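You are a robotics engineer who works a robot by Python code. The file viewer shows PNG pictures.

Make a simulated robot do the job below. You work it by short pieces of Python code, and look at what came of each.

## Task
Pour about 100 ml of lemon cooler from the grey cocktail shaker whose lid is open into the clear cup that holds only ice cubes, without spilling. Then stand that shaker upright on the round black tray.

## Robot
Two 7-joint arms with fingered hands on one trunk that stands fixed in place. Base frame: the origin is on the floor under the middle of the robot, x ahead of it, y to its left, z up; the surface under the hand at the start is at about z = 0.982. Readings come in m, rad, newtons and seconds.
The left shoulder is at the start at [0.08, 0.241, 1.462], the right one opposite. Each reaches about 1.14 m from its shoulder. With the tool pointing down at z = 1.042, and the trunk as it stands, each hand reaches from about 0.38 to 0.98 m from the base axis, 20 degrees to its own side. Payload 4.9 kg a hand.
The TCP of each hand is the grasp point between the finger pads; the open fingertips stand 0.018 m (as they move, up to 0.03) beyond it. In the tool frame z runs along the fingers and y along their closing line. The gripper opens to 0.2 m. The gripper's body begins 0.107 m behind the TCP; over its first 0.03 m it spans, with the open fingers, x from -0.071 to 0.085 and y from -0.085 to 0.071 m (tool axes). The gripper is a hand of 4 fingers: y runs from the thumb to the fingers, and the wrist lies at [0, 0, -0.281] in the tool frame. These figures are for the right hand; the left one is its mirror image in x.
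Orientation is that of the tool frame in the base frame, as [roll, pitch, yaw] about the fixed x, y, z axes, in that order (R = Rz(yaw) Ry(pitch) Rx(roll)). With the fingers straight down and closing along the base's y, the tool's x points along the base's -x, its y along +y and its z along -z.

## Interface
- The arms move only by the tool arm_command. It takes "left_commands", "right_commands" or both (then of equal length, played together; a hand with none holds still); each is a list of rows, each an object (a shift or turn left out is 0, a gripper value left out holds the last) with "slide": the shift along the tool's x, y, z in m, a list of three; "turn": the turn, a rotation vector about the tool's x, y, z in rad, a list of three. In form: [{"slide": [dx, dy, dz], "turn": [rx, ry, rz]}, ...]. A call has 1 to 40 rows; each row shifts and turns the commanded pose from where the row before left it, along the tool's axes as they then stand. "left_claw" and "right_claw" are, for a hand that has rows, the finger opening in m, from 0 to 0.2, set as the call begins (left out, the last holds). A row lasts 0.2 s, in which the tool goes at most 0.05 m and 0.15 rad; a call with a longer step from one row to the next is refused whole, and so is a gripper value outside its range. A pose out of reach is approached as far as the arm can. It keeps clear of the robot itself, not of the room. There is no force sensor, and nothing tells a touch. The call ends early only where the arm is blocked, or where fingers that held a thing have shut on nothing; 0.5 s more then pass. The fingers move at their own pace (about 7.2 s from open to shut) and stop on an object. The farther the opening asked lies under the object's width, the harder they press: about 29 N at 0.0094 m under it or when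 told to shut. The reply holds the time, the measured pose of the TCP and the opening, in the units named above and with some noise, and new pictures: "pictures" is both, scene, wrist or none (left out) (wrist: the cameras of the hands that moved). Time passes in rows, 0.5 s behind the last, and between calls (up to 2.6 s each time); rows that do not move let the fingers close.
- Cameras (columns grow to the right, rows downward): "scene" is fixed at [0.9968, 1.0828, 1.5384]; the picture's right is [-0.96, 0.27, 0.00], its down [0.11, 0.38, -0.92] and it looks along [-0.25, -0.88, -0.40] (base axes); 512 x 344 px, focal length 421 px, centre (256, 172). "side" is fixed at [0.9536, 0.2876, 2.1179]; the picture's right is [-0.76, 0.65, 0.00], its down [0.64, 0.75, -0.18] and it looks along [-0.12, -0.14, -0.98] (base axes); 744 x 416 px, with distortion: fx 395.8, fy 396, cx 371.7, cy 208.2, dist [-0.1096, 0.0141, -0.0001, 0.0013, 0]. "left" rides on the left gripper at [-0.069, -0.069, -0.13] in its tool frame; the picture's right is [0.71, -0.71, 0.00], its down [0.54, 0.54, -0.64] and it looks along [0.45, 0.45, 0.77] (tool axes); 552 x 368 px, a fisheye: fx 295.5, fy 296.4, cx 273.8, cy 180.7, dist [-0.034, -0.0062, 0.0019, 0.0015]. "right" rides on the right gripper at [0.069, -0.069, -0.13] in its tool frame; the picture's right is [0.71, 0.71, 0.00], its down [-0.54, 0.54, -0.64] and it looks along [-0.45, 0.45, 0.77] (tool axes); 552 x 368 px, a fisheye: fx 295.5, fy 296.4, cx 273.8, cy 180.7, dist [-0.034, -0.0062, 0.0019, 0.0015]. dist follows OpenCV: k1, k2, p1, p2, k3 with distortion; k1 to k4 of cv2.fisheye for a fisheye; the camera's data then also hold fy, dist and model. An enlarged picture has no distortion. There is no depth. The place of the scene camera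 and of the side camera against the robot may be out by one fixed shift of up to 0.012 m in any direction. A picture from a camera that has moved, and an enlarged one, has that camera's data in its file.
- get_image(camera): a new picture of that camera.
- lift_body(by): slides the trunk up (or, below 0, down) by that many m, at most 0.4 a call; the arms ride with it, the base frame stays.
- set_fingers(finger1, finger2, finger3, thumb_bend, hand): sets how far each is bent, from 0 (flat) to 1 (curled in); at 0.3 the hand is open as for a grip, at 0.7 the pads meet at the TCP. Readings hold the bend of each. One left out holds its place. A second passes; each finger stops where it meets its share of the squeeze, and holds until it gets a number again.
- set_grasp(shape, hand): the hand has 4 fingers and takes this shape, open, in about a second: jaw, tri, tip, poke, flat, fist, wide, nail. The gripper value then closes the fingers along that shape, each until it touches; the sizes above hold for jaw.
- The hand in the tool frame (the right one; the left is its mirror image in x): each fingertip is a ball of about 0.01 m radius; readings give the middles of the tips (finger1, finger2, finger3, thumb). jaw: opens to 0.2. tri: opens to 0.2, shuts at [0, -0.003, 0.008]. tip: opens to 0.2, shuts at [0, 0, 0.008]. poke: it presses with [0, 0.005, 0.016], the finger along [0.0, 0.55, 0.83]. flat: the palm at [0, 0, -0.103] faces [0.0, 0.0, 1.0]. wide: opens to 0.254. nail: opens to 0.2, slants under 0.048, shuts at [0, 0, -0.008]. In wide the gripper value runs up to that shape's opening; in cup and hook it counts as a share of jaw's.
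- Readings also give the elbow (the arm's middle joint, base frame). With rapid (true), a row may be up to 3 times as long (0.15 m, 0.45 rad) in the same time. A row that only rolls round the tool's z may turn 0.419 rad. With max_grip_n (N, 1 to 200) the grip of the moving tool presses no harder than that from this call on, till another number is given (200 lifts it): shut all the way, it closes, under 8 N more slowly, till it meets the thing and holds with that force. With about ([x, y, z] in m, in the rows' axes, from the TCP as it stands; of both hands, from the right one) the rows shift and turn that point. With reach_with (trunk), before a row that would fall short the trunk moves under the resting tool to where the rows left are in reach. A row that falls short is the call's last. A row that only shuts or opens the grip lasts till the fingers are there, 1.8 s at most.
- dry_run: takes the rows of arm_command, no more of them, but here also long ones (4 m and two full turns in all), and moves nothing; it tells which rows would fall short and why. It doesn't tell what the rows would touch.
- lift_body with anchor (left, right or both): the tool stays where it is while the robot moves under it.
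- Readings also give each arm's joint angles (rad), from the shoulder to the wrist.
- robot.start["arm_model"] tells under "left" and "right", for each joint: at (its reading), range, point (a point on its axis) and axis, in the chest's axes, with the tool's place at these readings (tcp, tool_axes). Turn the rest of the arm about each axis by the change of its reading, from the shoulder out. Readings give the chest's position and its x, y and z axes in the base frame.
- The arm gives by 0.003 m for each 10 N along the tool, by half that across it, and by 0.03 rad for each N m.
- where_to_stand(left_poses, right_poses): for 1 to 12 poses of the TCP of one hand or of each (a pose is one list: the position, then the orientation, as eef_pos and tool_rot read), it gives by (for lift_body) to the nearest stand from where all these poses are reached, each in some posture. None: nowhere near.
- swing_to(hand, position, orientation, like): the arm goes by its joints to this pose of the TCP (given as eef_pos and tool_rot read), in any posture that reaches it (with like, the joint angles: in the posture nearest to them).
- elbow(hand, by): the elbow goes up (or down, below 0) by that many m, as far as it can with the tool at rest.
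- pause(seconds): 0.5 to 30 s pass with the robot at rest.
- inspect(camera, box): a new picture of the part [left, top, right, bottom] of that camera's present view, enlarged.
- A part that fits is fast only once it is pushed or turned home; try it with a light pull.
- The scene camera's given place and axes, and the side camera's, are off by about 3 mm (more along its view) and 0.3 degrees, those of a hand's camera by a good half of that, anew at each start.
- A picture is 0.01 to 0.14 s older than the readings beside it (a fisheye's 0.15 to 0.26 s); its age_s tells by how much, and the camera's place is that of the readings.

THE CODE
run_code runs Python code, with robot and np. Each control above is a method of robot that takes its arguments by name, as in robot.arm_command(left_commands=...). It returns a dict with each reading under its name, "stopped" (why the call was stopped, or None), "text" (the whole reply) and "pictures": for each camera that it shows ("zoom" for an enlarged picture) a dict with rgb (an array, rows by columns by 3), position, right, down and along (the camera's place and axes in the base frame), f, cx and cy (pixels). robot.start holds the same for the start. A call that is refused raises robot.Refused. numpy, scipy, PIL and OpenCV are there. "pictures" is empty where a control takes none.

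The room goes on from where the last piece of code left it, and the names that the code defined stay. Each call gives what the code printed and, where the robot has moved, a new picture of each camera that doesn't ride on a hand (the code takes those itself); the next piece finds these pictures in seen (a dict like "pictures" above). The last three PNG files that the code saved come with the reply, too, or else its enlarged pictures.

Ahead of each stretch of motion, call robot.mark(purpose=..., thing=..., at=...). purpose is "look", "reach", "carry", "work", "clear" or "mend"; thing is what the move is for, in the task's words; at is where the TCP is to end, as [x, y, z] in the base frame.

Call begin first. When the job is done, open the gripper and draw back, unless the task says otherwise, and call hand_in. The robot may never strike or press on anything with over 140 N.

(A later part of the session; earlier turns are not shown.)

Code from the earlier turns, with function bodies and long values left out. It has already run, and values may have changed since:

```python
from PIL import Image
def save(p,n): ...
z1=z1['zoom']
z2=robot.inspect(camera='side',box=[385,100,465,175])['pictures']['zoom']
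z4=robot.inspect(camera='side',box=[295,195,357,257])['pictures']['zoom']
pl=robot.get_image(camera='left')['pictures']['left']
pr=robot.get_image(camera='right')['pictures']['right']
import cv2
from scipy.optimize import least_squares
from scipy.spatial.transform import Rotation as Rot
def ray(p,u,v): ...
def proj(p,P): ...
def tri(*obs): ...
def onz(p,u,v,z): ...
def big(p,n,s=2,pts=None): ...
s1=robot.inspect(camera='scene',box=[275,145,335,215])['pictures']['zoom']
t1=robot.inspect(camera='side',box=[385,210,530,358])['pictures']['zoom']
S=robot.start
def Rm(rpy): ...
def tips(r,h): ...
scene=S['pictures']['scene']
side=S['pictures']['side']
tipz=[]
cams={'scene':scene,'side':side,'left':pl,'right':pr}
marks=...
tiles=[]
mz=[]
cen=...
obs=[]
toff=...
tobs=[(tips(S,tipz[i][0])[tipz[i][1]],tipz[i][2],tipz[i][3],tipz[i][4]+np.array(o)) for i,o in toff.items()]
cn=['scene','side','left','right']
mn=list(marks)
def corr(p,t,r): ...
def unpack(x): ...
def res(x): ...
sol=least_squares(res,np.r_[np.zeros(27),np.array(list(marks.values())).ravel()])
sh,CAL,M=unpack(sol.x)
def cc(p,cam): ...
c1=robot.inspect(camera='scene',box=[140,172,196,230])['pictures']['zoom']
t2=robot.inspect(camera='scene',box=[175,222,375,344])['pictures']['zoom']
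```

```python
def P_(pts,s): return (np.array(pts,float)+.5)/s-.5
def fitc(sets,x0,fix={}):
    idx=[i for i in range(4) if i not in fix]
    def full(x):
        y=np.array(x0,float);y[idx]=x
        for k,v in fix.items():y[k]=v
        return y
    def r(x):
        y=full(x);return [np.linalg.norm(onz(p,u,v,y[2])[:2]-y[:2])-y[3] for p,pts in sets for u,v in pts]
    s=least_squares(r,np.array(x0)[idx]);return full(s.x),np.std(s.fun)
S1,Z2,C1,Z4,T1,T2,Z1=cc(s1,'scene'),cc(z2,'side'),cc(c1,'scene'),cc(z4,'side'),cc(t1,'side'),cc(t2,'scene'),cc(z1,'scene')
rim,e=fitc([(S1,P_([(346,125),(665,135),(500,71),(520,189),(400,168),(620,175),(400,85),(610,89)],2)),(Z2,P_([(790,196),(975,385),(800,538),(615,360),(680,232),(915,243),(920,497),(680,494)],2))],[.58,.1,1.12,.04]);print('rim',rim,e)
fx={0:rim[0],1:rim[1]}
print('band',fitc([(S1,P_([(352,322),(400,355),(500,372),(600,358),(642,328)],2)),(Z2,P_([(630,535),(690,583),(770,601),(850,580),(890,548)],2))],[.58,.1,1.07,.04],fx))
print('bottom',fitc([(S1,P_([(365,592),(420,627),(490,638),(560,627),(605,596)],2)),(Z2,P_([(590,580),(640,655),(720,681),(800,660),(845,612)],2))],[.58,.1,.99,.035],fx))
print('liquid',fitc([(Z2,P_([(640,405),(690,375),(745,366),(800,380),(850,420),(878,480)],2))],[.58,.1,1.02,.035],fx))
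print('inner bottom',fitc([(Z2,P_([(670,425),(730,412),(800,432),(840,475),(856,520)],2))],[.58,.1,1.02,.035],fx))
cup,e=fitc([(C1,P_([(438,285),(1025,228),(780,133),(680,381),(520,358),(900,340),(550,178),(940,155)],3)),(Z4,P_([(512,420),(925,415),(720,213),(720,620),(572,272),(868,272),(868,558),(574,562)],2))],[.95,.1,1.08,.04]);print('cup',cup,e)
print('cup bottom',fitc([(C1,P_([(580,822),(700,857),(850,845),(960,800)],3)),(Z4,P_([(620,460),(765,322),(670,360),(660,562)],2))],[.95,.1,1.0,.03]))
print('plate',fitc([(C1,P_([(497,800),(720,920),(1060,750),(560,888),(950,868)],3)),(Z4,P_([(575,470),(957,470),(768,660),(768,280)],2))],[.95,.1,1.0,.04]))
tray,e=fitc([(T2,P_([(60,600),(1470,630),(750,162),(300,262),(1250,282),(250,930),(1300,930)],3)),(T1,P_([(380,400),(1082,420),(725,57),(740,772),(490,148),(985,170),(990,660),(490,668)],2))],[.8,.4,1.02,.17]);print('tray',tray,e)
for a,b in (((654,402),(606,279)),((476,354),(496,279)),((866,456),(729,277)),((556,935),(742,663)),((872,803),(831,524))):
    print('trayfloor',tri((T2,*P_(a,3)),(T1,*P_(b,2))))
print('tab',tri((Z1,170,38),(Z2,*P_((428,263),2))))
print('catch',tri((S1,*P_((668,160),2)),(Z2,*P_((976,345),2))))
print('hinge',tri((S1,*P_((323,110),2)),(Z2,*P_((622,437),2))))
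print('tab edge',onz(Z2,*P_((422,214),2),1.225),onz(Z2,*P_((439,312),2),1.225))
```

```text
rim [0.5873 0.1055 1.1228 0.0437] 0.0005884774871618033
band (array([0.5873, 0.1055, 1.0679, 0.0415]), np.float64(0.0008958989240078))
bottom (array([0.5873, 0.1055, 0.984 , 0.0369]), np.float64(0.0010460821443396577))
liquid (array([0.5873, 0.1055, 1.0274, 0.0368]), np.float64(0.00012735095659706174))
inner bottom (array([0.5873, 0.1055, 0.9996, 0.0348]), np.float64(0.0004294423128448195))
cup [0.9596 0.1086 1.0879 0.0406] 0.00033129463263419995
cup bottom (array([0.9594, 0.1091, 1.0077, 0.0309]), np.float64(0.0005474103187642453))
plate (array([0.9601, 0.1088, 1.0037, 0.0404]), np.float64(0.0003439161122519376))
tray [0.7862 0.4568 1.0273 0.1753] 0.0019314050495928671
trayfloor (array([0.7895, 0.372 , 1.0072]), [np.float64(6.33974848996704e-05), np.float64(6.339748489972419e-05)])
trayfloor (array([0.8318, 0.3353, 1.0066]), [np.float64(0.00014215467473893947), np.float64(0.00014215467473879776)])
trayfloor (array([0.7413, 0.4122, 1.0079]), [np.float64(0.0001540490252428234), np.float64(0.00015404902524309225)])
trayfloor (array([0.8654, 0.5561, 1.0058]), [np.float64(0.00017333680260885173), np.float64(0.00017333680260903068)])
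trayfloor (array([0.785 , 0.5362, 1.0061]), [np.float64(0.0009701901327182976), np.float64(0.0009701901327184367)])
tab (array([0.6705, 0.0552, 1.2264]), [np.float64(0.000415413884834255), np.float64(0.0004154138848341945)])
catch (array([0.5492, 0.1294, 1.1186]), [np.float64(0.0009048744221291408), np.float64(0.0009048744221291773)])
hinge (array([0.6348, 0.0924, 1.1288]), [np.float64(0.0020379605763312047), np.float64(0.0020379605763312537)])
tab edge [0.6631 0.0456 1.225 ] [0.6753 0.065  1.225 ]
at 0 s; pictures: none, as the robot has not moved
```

```python
h1=robot.inspect(camera='scene',box=[325,0,500,120])['pictures']['zoom']
h2=robot.inspect(camera='side',box=[535,140,744,275])['pictures']['zoom']
h3=robot.inspect(camera='side',box=[245,0,375,115])['pictures']['zoom']
big(h1,'h1.png',3);big(h2,'h2.png',2);big(h3,'h3.png',2)
SD=cc(side,'side')
print([onz(SD,u,v,.982) for u,v in((200,70),(300,65),(430,70),(500,81))])
print([onz(SD,u,v,1.0) for u,v in((200,172),(300,171),(400,180),(450,188),(530,207))])
```

```text
[array([ 0.9463, -0.5665,  0.982 ]), array([ 0.6925, -0.3592,  0.982 ]), array([ 0.3921, -0.0756,  0.982 ]), array([0.2463, 0.0956, 0.982 ])]
[array([ 1.1408, -0.2755,  1.    ]), array([ 0.9107, -0.0785,  1.    ]), array([0.7069, 0.1335, 1.    ]), array([0.6122, 0.2464, 1.    ]), array([0.4712, 0.442 , 1.    ])]
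at 0 s; pictures: h1.png, h2.png, h3.png
```

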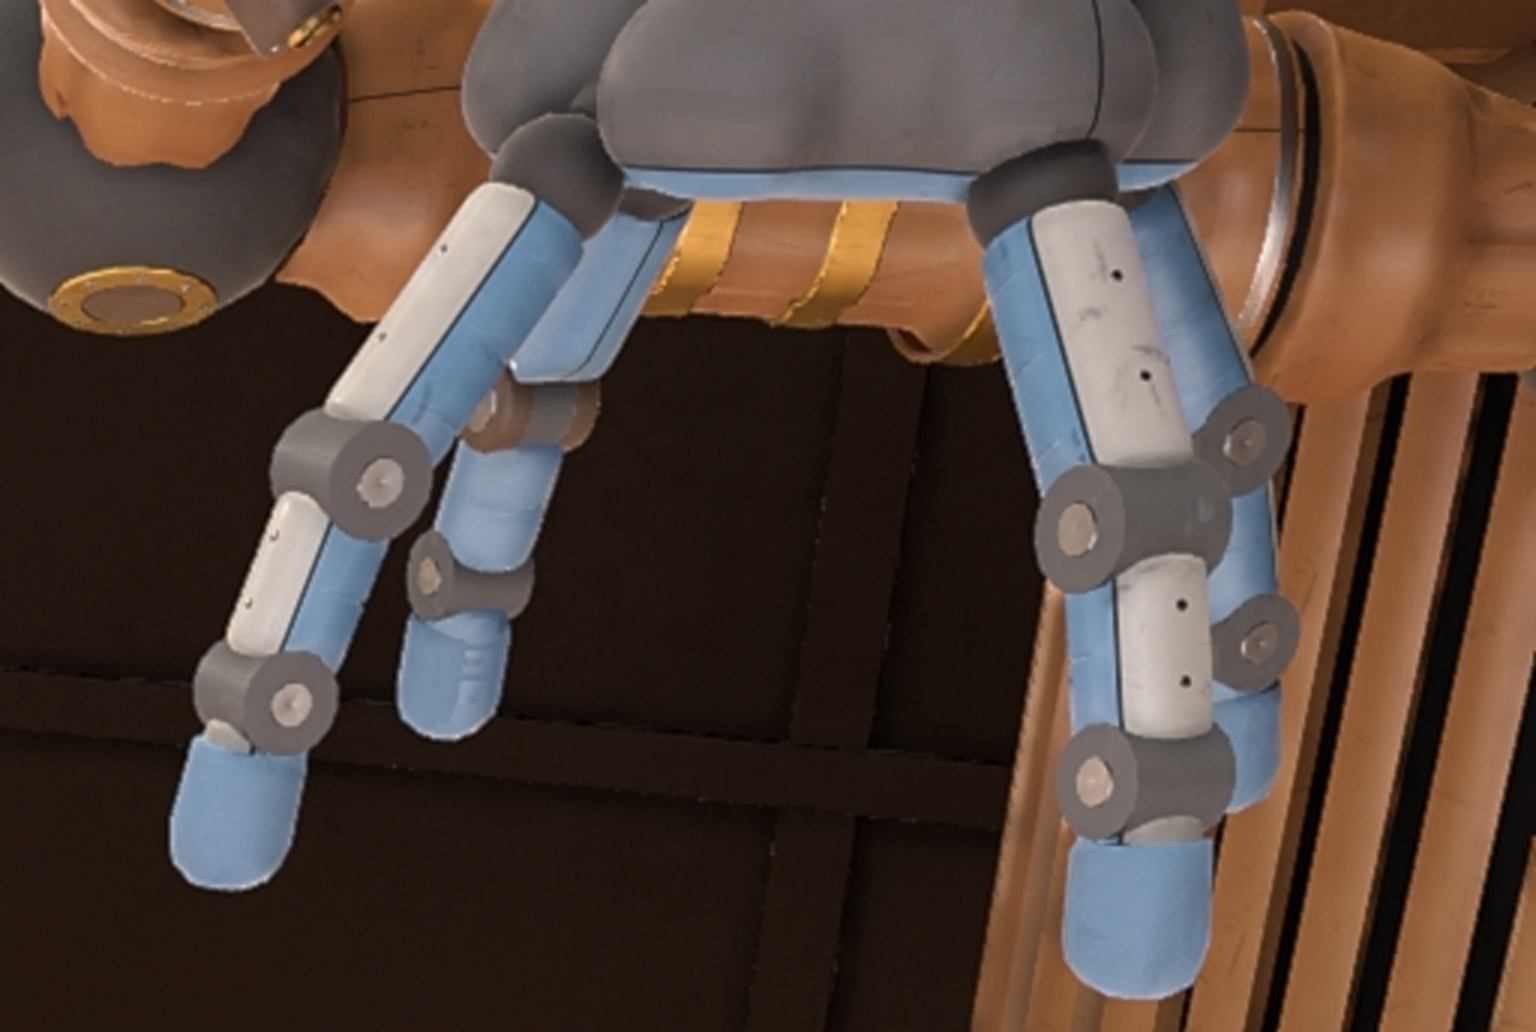

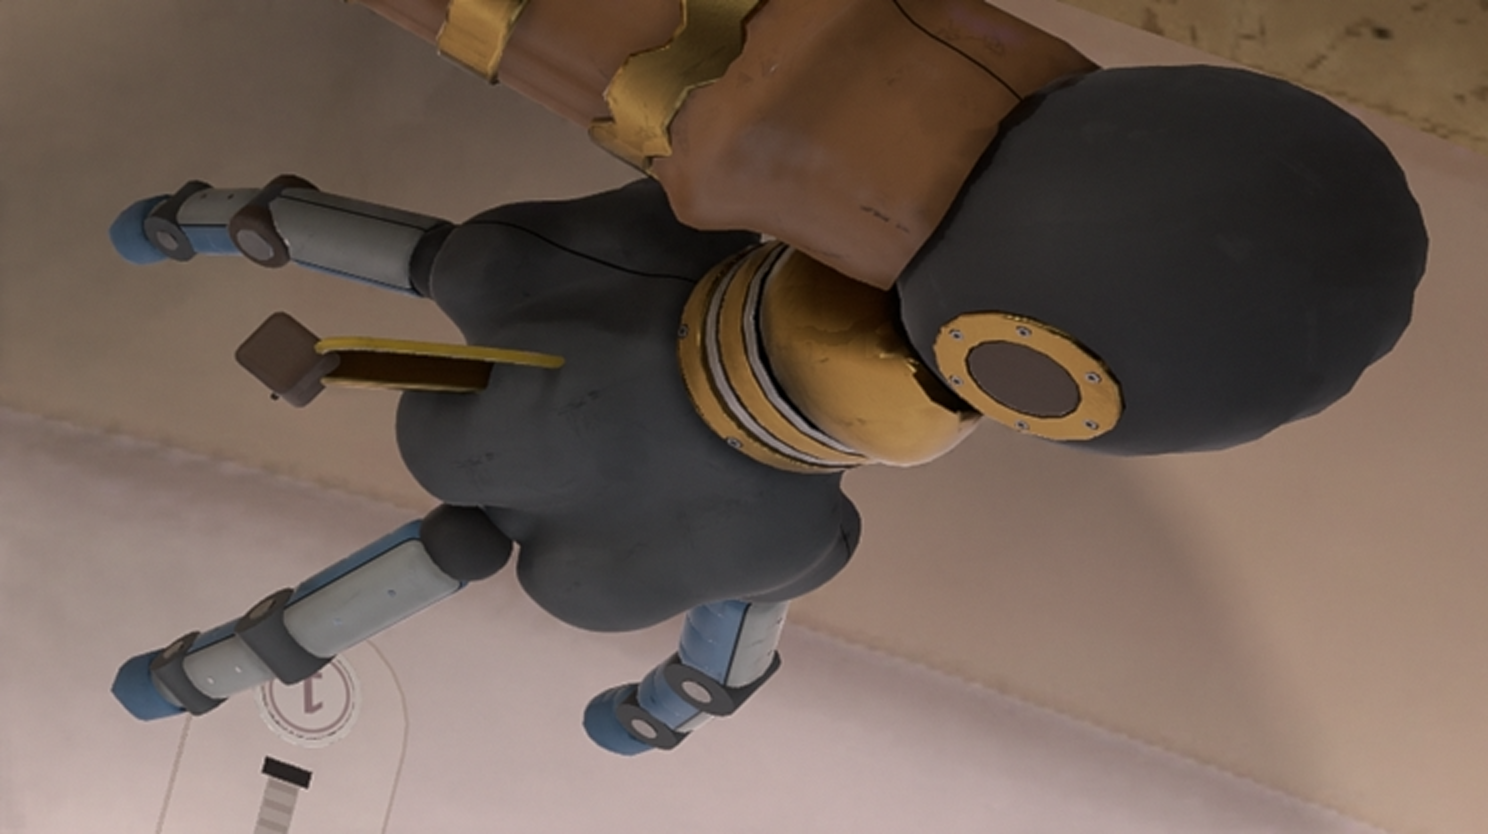

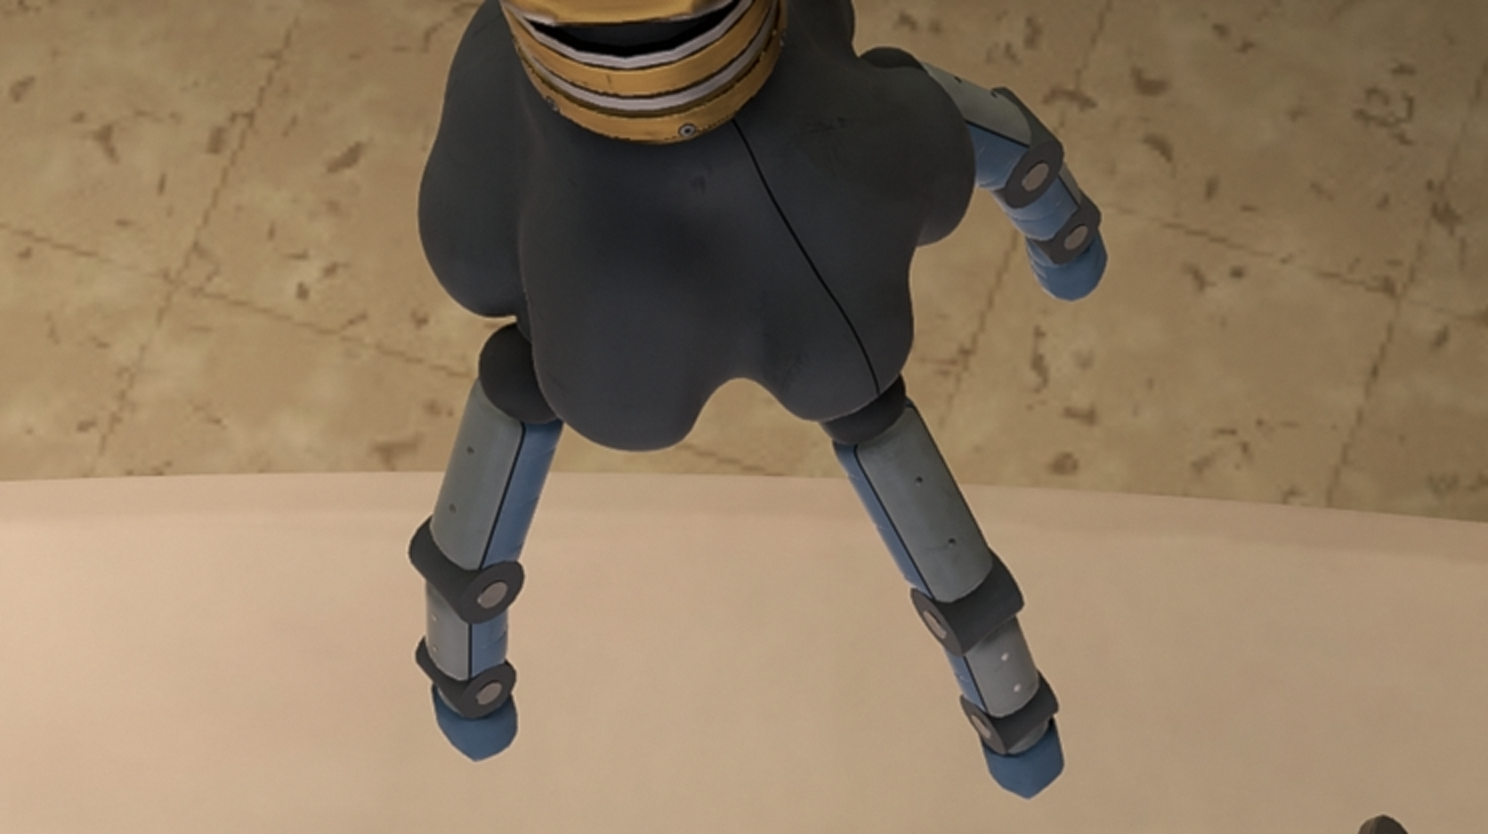

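```python
H1,H2,H3=cc(h1,'scene'),cc(h2,'side'),cc(h3,'side')
pL=np.array(S['left_eef_pos']);RL=Rm(S['left_tool_rot']);pR=np.array(S['right_eef_pos']);RR=Rm(S['right_tool_rot'])
def onplane(p,u,v,P0,n):
    d=ray(p,u,v);return p['position']+d*((P0-p['position'])@n)/(d@n)
for uv in((558,178),(352,472),(267,697),(236,825)): print('joint',(onplane(H1,*P_(uv,3),pL,np.array([0,1,0]))-pL)@RL)
for z in(.115,.13):
  for uv in((400,440),(440,497),(540,600),(610,630),(680,615),(858,530),(820,590),(435,270),(520,202)):
    q=(onz(H2,*P_(uv,2),pL[2]+z)-pL)@RL;print('L',q,np.hypot(*q[:2]).round(3),np.degrees(np.arctan2(q[1],q[0])).round())
for uv in((420,210),(470,305),(560,415),(635,450),(690,430),(740,378),(820,420),(905,360),(975,170)):
    q=(onz(H3,*P_(uv,2),pR[2]+.12)-pR)@RR;print('R',q,np.hypot(*q[:2]).round(3),np.degrees(np.arctan2(q[1],q[0])).round())
AM=S['arm_model'];chp=np.array(S['chest position']);chR=np.array(S['chest axes']).T
def fk(h,q,dz=0):
    m=AM[h];R=np.eye(3);t=np.zeros(3);pts=[]
    for i in range(7):
        p=np.array(m['point'][i]);a=np.array(m['axis'][i]);a/=np.linalg.norm(a)
        pts.append(R@p+t)
        Ri=Rot.from_rotvec(a*(q[i]-m['at'][i])).as_matrix()
        t=t+R@(p-Ri@p);R=R@Ri
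    o=chp+[0,0,dz]
    return o+chR@(R@np.array(m['tcp'])+t),chR@R@np.array(m['tool_axes']).T,o+np.array(pts)@chR.T
print(fk('right',S['right_joint angles']),pR,RR,sep='\n')
```

```text
joint [-0.057   0.0001 -0.1076]
joint [-0.0925  0.0001 -0.0579]
joint [-0.1056  0.0001 -0.0179]
joint [-0.1097  0.0001  0.0058]
L [-0.0526 -0.0337 -0.1151] 0.062 -147.0
L [-0.056  -0.015  -0.1151] 0.058 -165.0
L [-0.0561  0.0235 -0.115 ] 0.061 157.0
L [-0.0474  0.042  -0.115 ] 0.063 138.0
L [-0.0294  0.052  -0.115 ] 0.06 119.0
L [ 0.0267  0.0686 -0.1149] 0.074 69.0
L [ 0.0057  0.0729 -0.115 ] 0.073 86.0
L [-0.0086 -0.0615 -0.115 ] 0.062 -98.0
L [ 0.0249 -0.0594 -0.115 ] 0.064 -67.0
L [-0.0609 -0.0375 -0.1301] 0.072 -148.0
L [-0.0642 -0.0192 -0.1301] 0.067 -163.0
L [-0.0643  0.0183 -0.1301] 0.067 164.0
L [-0.0558  0.0364 -0.13  ] 0.067 147.0
L [-0.0383  0.0461 -0.13  ] 0.06 130.0
L [ 0.0164  0.0623 -0.1299] 0.064 75.0
L [-0.004   0.0666 -0.13  ] 0.067 93.0
L [-0.018  -0.0646 -0.1301] 0.067 -106.0
L [ 0.0147 -0.0626 -0.13  ] 0.064 -77.0
R [-0.0518 -0.0447 -0.1199] 0.068 -139.0
R [-0.0583 -0.0167 -0.1199] 0.061 -164.0
R [-0.0598  0.0203 -0.1199] 0.063 161.0
R [-0.0519  0.0392 -0.1199] 0.065 143.0
R [-0.0386  0.0437 -0.1199] 0.058 131.0
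R [-0.021   0.0409 -0.12  ] 0.046 117.0
R [-0.0134  0.0619 -0.12  ] 0.063 102.0
R [ 0.0121  0.063  -0.1201] 0.064 79.0
R [ 0.0576  0.035  -0.1201] 0.067 31.0
(array([ 0.7653, -0.0953,  1.4192]), array([[-1.    , -0.0014,  0.0061],
       [-0.0014,  1.    , -0.0002],
       [-0.0061, -0.0002, -1.    ]]), array([[ 0.0811, -0.2408,  1.5724],
       [ 0.0811, -0.2408,  1.4621],
       [ 0.2053, -0.2899,  1.475 ],
       [ 0.5072, -0.369 ,  1.5225],
       [ 0.6121, -0.298 ,  1.5786],
       [ 0.7637, -0.0953,  1.6999],
       [ 0.7641, -0.0953,  1.6299]]))
[ 0.7725 -0.0956  1.4144]
[[-1.      0.0016  0.002 ]
 [ 0.0016  1.     -0.0006]
 [-0.002  -0.0006 -1.    ]]
at 0 s; pictures: none, as the robot has not moved
```

```python
def Rt(psi,al):
    psi,al=np.radians([psi,al])
    z=np.array([np.cos(psi)*np.cos(al),np.sin(psi)*np.cos(al),-np.sin(al)]);up=np.array([np.cos(psi)*np.sin(al),np.sin(psi)*np.sin(al),np.cos(al)]);lf=np.array([-np.sin(psi),np.cos(psi),0])
    return np.stack([(-up-lf)/2**.5,(-up+lf)/2**.5,z],1)
def swivel(pts):
    s,e,w=pts[1],pts[3],pts[5];n=(w-s)/np.linalg.norm(w-s)
    dn=np.array([0,0,-1.])-n*(-n[2]);dn/=np.linalg.norm(dn);out=np.cross(n,dn)
    return np.arctan2((e-s)@out,(e-s)@dn)
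rng=np.array(AM['left']['range'])
def ik(p,R,sw,q0,dz=0):
    def r(q):
        P,Q,pts=fk('left',q,dz);return np.r_[P-p,.3*Rot.from_matrix(Q@R.T).as_rotvec(),.02*(swivel(pts)-np.radians(sw))]
    s=least_squares(r,np.clip(q0,rng[:,0]+1e-3,rng[:,1]-1e-3),bounds=(rng[:,0],rng[:,1]));return s.x,np.linalg.norm(s.fun[:6])
q0=np.array(S['left_joint angles']);print('swivel now',np.degrees(swivel(fk('left',q0)[2])))
def rows_from(poses,p,R):
    out=[]
    for P,Q in poses:
        out.append({'slide':[float(a) for a in R.T@(P-p)],'turn':[float(a) for a in Rot.from_matrix(R.T@Q).as_rotvec()]});p,R=P,Q
    return out
PSI,AL,DEL=-60,10,-50
Rg=Rt(PSI,AL);SH=np.array([rim[0],rim[1],.982]);pg=SH+[0,0,.070]-.003*Rg[:,2]
def az(a): return np.array([np.cos(np.radians(a)),np.sin(np.radians(a)),0])
lip0=SH+[0,0,.1405]+.0437*az(PSI+DEL);lipT=Rg.T@(lip0-pg)
def pour(lam,th,lip):
    R=Rot.from_rotvec(az(lam+90)*np.radians(th)).as_matrix()@Rt(lam-DEL,AL);return lip-R@lipT,R
for dz in(0,.18):
  for sw in(-30,0,30,60):
    q=np.array([0.3,.3,0,1.7,-1.5,-1,0]);print('dz',dz,'sw',sw)
    lam=-45;lip=cup[:3]+[0,0,.033]-.015*az(lam)
    for n,(p,R) in (('pre',(pg-.1*Rg[:,2],Rg)),('g',(pg,Rg)),('p30',pour(lam,30,lip+[0,0,.05])),('p80',pour(lam,80,lip)),('tray',(np.array([.8,.457,1.077]),Rt(0,AL)))):
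        q,e=ik(p,R,sw,q,dz);pts=fk('left',q,dz)[2];print('  ',n,q.round(2),round(e,4),'elbow',pts[3].round(2),'wrist',pts[5].round(2))
d=robot.dry_run(left_commands=rows_from([(pg-.1*Rg[:,2],Rg),(pg,Rg)],pL,RL));print(d)
print('ball r',97/H2['f']*((pL+[0,0,.281]-H2['position'])@H2['along']))
```

```text
swivel now -73.19456324727466
dz 0 sw -30
   pre [ 1.79 -0.36 -0.99  2.09 -1.94  2.01 -2.11] 0.0002 elbow [0.15 0.11 1.04] wrist [0.4  0.43 1.12]
   g [ 1.68 -0.43 -1.07  2.03 -2.08  1.83 -2.17] 0.0 elbow [0.14 0.08 1.05] wrist [0.45 0.35 1.1 ]
   p30 [ 1.87 -1.15 -1.27  1.81 -2.86  0.39 -2.68] 0.0942 elbow [ 0.24 -0.13  1.27] wrist [0.58 0.08 1.18]
   p80 [ 1.87 -1.05 -1.32  1.64 -2.86 -0.02 -3.  ] 0.2379 elbow [ 0.23 -0.11  1.23] wrist [0.6  0.04 1.13]
   tray [-0.7   0.43  1.48  1.81 -2.42  0.98 -1.91] 0.0 elbow [0.25 0.15 1.06] wrist [0.52 0.46 1.13]
dz 0 sw 0
   pre [ 0.54 -0.16  0.    2.09 -1.73  1.65 -2.01] 0.0 elbow [0.05 0.23 1.01] wrist [0.4  0.43 1.12]
   g [ 0.28 -0.15  0.    2.03 -1.81  1.4  -2.  ] 0.0 elbow [0.06 0.23 1.01] wrist [0.45 0.35 1.1 ]
   p30 [ 0.61  1.43 -1.86  1.73 -2.86  1.31  0.49] 0.0083 elbow [0.47 0.46 1.39] wrist [0.66 0.11 1.27]
   p80 [ 0.3   1.18 -1.33  1.35 -2.86  1.85 -0.63] 0.0019 elbow [0.49 0.33 1.3 ] wrist [0.76 0.01 1.34]
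   tray [ 0.46  0.11 -0.    1.81 -2.4   0.69 -1.49] 0.0 elbow [0.16 0.28 1.02] wrist [0.52 0.46 1.13]
dz 0 sw 30
   pre [-0.83 -0.44  1.04  2.09 -1.49  1.18 -1.99] 0.0 elbow [-0.01  0.39  1.05] wrist [0.4  0.43 1.12]
   g [-1.12 -0.43  1.07  2.03 -1.58  0.94 -1.94] 0.0 elbow [0.04 0.41 1.05] wrist [0.45 0.35 1.1 ]
   p30 [-1.07  1.42  2.    1.71 -2.86  0.43 -3.  ] 0.0496 elbow [ 0.33 -0.13  1.38] wrist [0.64 0.09 1.21]
   p80 [-1.19  1.05  1.78  1.53 -2.86 -0.08 -3.  ] 0.236 elbow [ 0.26 -0.1   1.23] wrist [0.64 0.04 1.13]
   tray [ 1.61  0.43 -1.48  1.81 -2.66  0.43 -0.83] 0.0 elbow [0.12 0.43 1.06] wrist [0.52 0.46 1.13]
dz 0 sw 60
   pre [-1.2  -0.82  1.05  2.09 -1.17  0.73 -2.13] 0.0 elbow [-0.    0.55  1.14] wrist [0.4  0.43 1.12]
   g [-1.48 -0.81  1.06  2.03 -1.24  0.49 -2.05] 0.0 elbow [0.09 0.55 1.14] wrist [0.45 0.35 1.1 ]
   p30 [-1.87 -0.56  1.65  2.01 -2.86  0.85 -0.71] 0.1729 elbow [0.19 0.46 1.08] wrist [0.55 0.3  1.22]
   p80 [-1.87 -0.87  1.54  2.15 -2.86  1.26 -0.93] 0.2774 elbow [0.22 0.56 1.17] wrist [0.53 0.3  1.29]
   tray [-1.53 -0.57  1.54  1.81 -2.86  0.37 -0.48] 0.0014 elbow [0.11 0.48 1.09] wrist [0.52 0.46 1.13]
dz 0.18 sw -30
   pre [-1.71 -1.08  0.68  1.67 -2.86 -0.57 -0.38] 0.0042 elbow [0.16 0.61 1.4 ] wrist [0.4  0.43 1.12]
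   g [-1.85 -0.94  0.79  1.6  -2.86 -0.46 -0.39] 0.0044 elbow [0.2  0.56 1.35] wrist [0.44 0.34 1.1 ]
   p30 [-1.87 -0.04  1.85  1.69 -2.86  0.46 -1.34] 0.1512 elbow [0.13 0.26 1.2 ] wrist [0.54 0.25 1.21]
   p80 [-1.87 -0.66  1.51  1.91 -2.86  1.12 -1.08] 0.2644 elbow [0.2  0.49 1.29] wrist [0.56 0.3  1.35]
   tray [-1.87 -0.15  2.19  1.4  -1.73  0.34 -2.12] 0.0015 elbow [0.14 0.32 1.2 ] wrist [0.52 0.46 1.13]
dz 0.18 sw 0
   pre [-1.71 -1.08  0.68  1.67 -2.86 -0.58 -0.38] 0.0033 elbow [0.16 0.61 1.4 ] wrist [0.4  0.43 1.12]
   g [-1.85 -0.94  0.79  1.59 -2.86 -0.46 -0.38] 0.0033 elbow [0.2  0.56 1.36] wrist [0.45 0.34 1.1 ]
   p30 [-1.87 -0.05  1.84  1.69 -2.86  0.46 -1.33] 0.1512 elbow [0.13 0.26 1.2 ] wrist [0.54 0.25 1.21]
   p80 [-1.87 -0.66  1.51  1.91 -2.86  1.12 -1.07] 0.2644 elbow [0.2  0.49 1.29] wrist [0.56 0.3  1.35]
   tray [-1.87 -0.15  2.18  1.39 -1.72  0.34 -2.13] 0.0004 elbow [0.14 0.32 1.2 ] wrist [0.52 0.46 1.13]
dz 0.18 sw 30
   pre [-1.71 -1.08  0.68  1.66 -2.86 -0.58 -0.38] 0.0023 elbow [0.16 0.61 1.4 ] wrist [0.4  0.43 1.12]
   g [-1.85 -0.95  0.79  1.59 -2.86 -0.46 -0.38] 0.0022 elbow [0.2  0.57 1.36] wrist [0.45 0.35 1.1 ]
   p30 [-1.87 -0.06  1.84  1.69 -2.86  0.47 -1.31] 0.1512 elbow [0.13 0.27 1.2 ] wrist [0.54 0.25 1.21]
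   p80 [-1.87 -0.66  1.51  1.91 -2.86  1.12 -1.07] 0.2644 elbow [0.2  0.49 1.29] wrist [0.56 0.3  1.35]
   tray [-1.59 -0.46  1.5   1.39 -2.86 -0.02 -0.6 ] 0.0006 elbow [0.13 0.44 1.24] wrist [0.52 0.46 1.13]
dz 0.18 sw 60
   pre [-1.71 -1.09  0.68  1.66 -2.86 -0.58 -0.38] 0.0014 elbow [0.16 0.61 1.41] wrist [0.4  0.43 1.12]
   g [-1.85 -0.95  0.79  1.59 -2.86 -0.47 -0.38] 0.0011 elbow [0.21 0.57 1.36] wrist [0.45 0.35 1.1 ]
   p30 [-1.87 -0.07  1.83  1.69 -2.86  0.47 -1.3 ] 0.1513 elbow [0.13 0.27 1.2 ] wrist [0.55 0.26 1.21]
   p80 [-1.87 -0.67  1.5   1.91 -2.86  1.12 -1.06] 0.2644 elbow [0.2  0.49 1.29] wrist [0.56 0.3  1.35]
   tray [-1.66 -0.67  1.29  1.39 -1.5  -0.24 -1.69] 0.0 elbow [0.14 0.51 1.28] wrist [0.52 0.46 1.13]
{'stopped': None, 'text': 'left hand would fall short: row 1, 2 (row 1: joint 3, 6 at its end (1 is at the shoulder); short by 0.021 m and 0.07 rad; another posture of the arm reaches the last pose; with reach_with the robot looks for a place from which the rows are in reach)\nleft fingertips at the last pose, as now bent (base frame): [[0.663, 0.128, 1.129], [0.65, 0.151, 0.975], [0.515, 0.073, 0.975], [0.529, 0.05, 1.128]]', 'left hand would fall short': 'row 1, 2 (row 1: joint 3, 6 at its end (1 is at the shoulder); short by 0.021 m and 0.07 rad; another posture of the arm reaches the last pose; with reach_with the robot looks for a place from which the rows are in reach)', 'left fingertips at the last pose, as now bent (base frame)': [[0.663, 0.128, 1.129], [0.65, 0.151, 0.975], [0.515, 0.073, 0.975], [0.529, 0.05, 1.128]], 'pictures': {}}
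ball r 0.040910635505090255
at 0 s; pictures: scene, side
```

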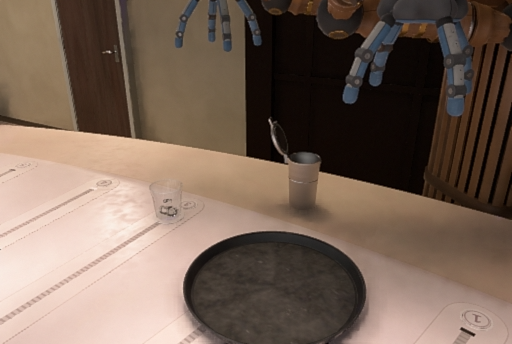

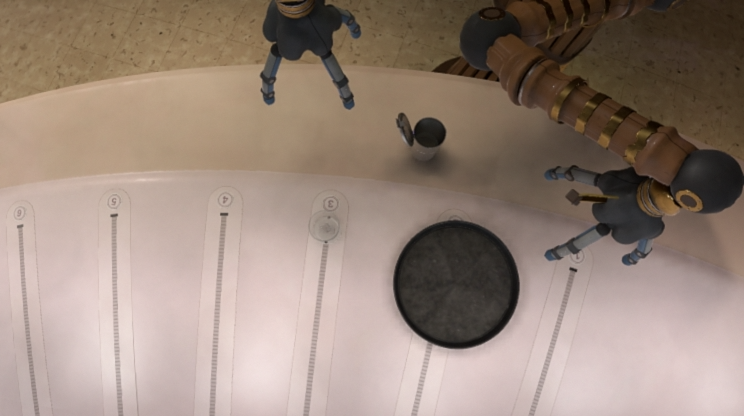

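```python
SC=cc(scene,'scene')
for uv in((423,185),(430,150),(438,115),(445,90)):
    d=ray(SC,*uv);o=SC['position'];t=-(o[:2]@d[:2])/(d[:2]@d[:2]);P=o+t*d;print(P,np.hypot(*P[:2]))
b1=robot.inspect(camera='scene',box=[300,0,512,230])['pictures']['zoom'];big(b1,'b1.png')
b2=robot.inspect(camera='side',box=[400,0,700,170])['pictures']['zoom'];big(b2,'b2.png')
def Rt(psi,al):
    psi,al=np.radians([psi,al])
    z=np.array([np.cos(psi)*np.cos(al),np.sin(psi)*np.cos(al),-np.sin(al)]);up=np.array([np.cos(psi)*np.sin(al),np.sin(psi)*np.sin(al),np.cos(al)]);lf=np.array([-np.sin(psi),np.cos(psi),0])
    return np.stack([(up-lf)/2**.5,(-up-lf)/2**.5,z],1)
print(np.linalg.det(Rt(0,10)))
def ik(p,R,sw,q0,dz=0):
    def r(q):
        P,Q,pts=fk('right',q,dz);return np.r_[P-p,.3*Rot.from_matrix(Q@R.T).as_rotvec(),.02*(-swivel(pts)-np.radians(sw))]
    s=least_squares(r,np.clip(q0,rng[:,0]+1e-3,rng[:,1]-1e-3),bounds=(rng[:,0],rng[:,1]));return s.x,np.linalg.norm(s.fun[:6])
print('swivel now',-np.degrees(swivel(fk('right',S['right_joint angles'])[2])))
PSI,AL,DEL=3,10,48
Rg=Rt(PSI,AL);pg=SH+[0,0,.070]-.003*Rg[:,2]
lip0=SH+[0,0,.1405]+.0437*az(PSI+DEL);lipT=Rg.T@(lip0-pg)
for sw in(40,60,80,100):
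    q=np.array([0.4,1,-1.6,2,1,-1.2,1]);print('sw',sw)
    lam=75;lip=cup[:3]+[0,0,.033]-.015*az(lam)
    for n,(p,R) in (('pre',(pg-.05*Rg[:,2],Rg)),('g',(pg,Rg)),('p0',pour(lam,0,lip+[0,0,.1])),('p30',pour(lam,30,lip+[0,0,.05])),('p60',pour(lam,60,lip)),('p85',pour(lam,85,lip)),('tray',(np.array([.8,.47,1.077]),Rt(45,AL)))):
        q,e=ik(p,R,sw,q);pts=fk('right',q)[2];print('  ',n,q.round(2),round(e,4),'elbow',pts[3].round(2),'wrist',pts[5].round(2))
```

```text
[ 0.0649 -0.053   0.904 ] 0.08375210328286024
[ 0.0624 -0.0511  1.0366] 0.08061911729360559
[ 0.0576 -0.0476  1.1603] 0.07468624580411543
[ 0.0514 -0.0429  1.2438] 0.06692850854898498
0.9999999999999997
swivel now 72.25095141571866
sw 40
   pre [ 0.54 -0.65 -1.07  2.09 -1.21 -0.43  3.  ] 0.012 elbow [-0.12 -0.08  1.09] wrist [0.26 0.08 1.12]
   g [ 0.65 -0.54 -1.16  2.01 -1.15 -0.47  3.  ] 0.0096 elbow [-0.07 -0.08  1.07] wrist [0.31 0.08 1.11]
   p0 [ 0.43  0.72 -1.12  1.49  0.05 -0.49  2.96] 0.0 elbow [ 0.38 -0.33  1.14] wrist [ 0.7  -0.07  1.2 ]
   p30 [ 0.36  0.79 -1.05  1.54  0.19 -0.96  2.48] 0.0 elbow [ 0.4  -0.32  1.16] wrist [ 0.7  -0.06  1.27]
   p60 [ 0.17  0.88 -0.95  1.42  0.09 -1.35  2.17] 0.0 elbow [ 0.44 -0.27  1.2 ] wrist [0.72 0.02 1.31]
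   p85 [-0.06  1.01 -0.85  1.19 -0.06 -1.6   1.9 ] 0.0 elbow [ 0.47 -0.19  1.25] wrist [0.74 0.11 1.35]
   tray [-0.55  0.74 -0.5   0.92 -0.31 -0.25  3.  ] 0.0015 elbow [ 0.35 -0.05  1.16] wrist [0.61 0.27 1.13]
sw 60
   pre [ 0.52 -0.63 -1.07  2.1  -1.19 -0.46  3.  ] 0.0138 elbow [-0.11 -0.09  1.09] wrist [0.26 0.08 1.12]
   g [ 0.64 -0.52 -1.17  2.02 -1.14 -0.49  3.  ] 0.0114 elbow [-0.06 -0.09  1.07] wrist [0.31 0.08 1.11]
   p0 [ 0.44  0.74 -1.16  1.49  0.03 -0.49  3.  ] 0.0008 elbow [ 0.38 -0.34  1.14] wrist [ 0.7  -0.08  1.2 ]
   p30 [ 0.47  1.01 -1.38  1.54  0.25 -0.9   2.79] 0.0 elbow [ 0.44 -0.38  1.23] wrist [ 0.7  -0.06  1.27]
   p60 [ 0.28  1.08 -1.29  1.42  0.29 -1.31  2.41] 0.0 elbow [ 0.48 -0.31  1.26] wrist [0.72 0.02 1.31]
   p85 [ 0.05  1.17 -1.2   1.19  0.23 -1.59  2.1 ] 0.0 elbow [ 0.5  -0.22  1.3 ] wrist [0.74 0.11 1.35]
   tray [-0.54  0.74 -0.52  0.92 -0.29 -0.25  3.  ] 0.003 elbow [ 0.35 -0.05  1.16] wrist [0.61 0.27 1.13]
sw 80
   pre [ 0.5  -0.6  -1.07  2.1  -1.18 -0.49  3.  ] 0.0156 elbow [-0.11 -0.1   1.08] wrist [0.27 0.08 1.12]
   g [ 0.62 -0.5  -1.16  2.02 -1.12 -0.51  3.  ] 0.0131 elbow [-0.06 -0.09  1.06] wrist [0.31 0.08 1.11]
   p0 [ 0.44  0.75 -1.16  1.49  0.04 -0.48  3.  ] 0.0018 elbow [ 0.38 -0.34  1.15] wrist [ 0.7  -0.08  1.2 ]
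   p30 [ 0.49  1.17 -1.56  1.54  0.28 -0.86  3.  ] 0.0003 elbow [ 0.46 -0.4   1.29] wrist [ 0.7  -0.06  1.27]
   p60 [ 0.31  1.29 -1.57  1.42  0.48 -1.22  2.64] 0.0 elbow [ 0.5  -0.33  1.34] wrist [0.72 0.02 1.31]
   p85 [ 0.09  1.35 -1.51  1.19  0.51 -1.51  2.29] 0.0 elbow [ 0.52 -0.24  1.37] wrist [0.74 0.11 1.35]
   tray [-0.53  0.75 -0.54  0.93 -0.28 -0.26  3.  ] 0.0044 elbow [ 0.36 -0.06  1.16] wrist [0.61 0.27 1.13]
sw 100
   pre [ 0.48 -0.58 -1.07  2.11 -1.17 -0.51  3.  ] 0.0173 elbow [-0.11 -0.1   1.08] wrist [0.27 0.08 1.12]
   g [ 0.6  -0.48 -1.16  2.02 -1.11 -0.53  3.  ] 0.0147 elbow [-0.06 -0.1   1.06] wrist [0.31 0.08 1.11]
   p0 [ 0.45  0.75 -1.17  1.49  0.05 -0.48  3.  ] 0.0027 elbow [ 0.38 -0.34  1.15] wrist [ 0.7  -0.08  1.2 ]
   p30 [ 0.49  1.17 -1.57  1.54  0.28 -0.86  3.  ] 0.0012 elbow [ 0.46 -0.4   1.29] wrist [ 0.7  -0.06  1.27]
   p60 [ 0.28  1.51 -1.84  1.42  0.65 -1.09  2.86] 0.0 elbow [ 0.52 -0.33  1.42] wrist [0.72 0.02 1.31]
   p85 [ 0.08  1.54 -1.8   1.19  0.77 -1.39  2.46] 0.0 elbow [ 0.53 -0.24  1.44] wrist [0.74 0.11 1.35]
   tray [-0.52  0.75 -0.56  0.93 -0.26 -0.26  3.  ] 0.0058 elbow [ 0.36 -0.06  1.16] wrist [0.61 0.27 1.13]
at 0 s; pictures: b1.png, b2.png
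```

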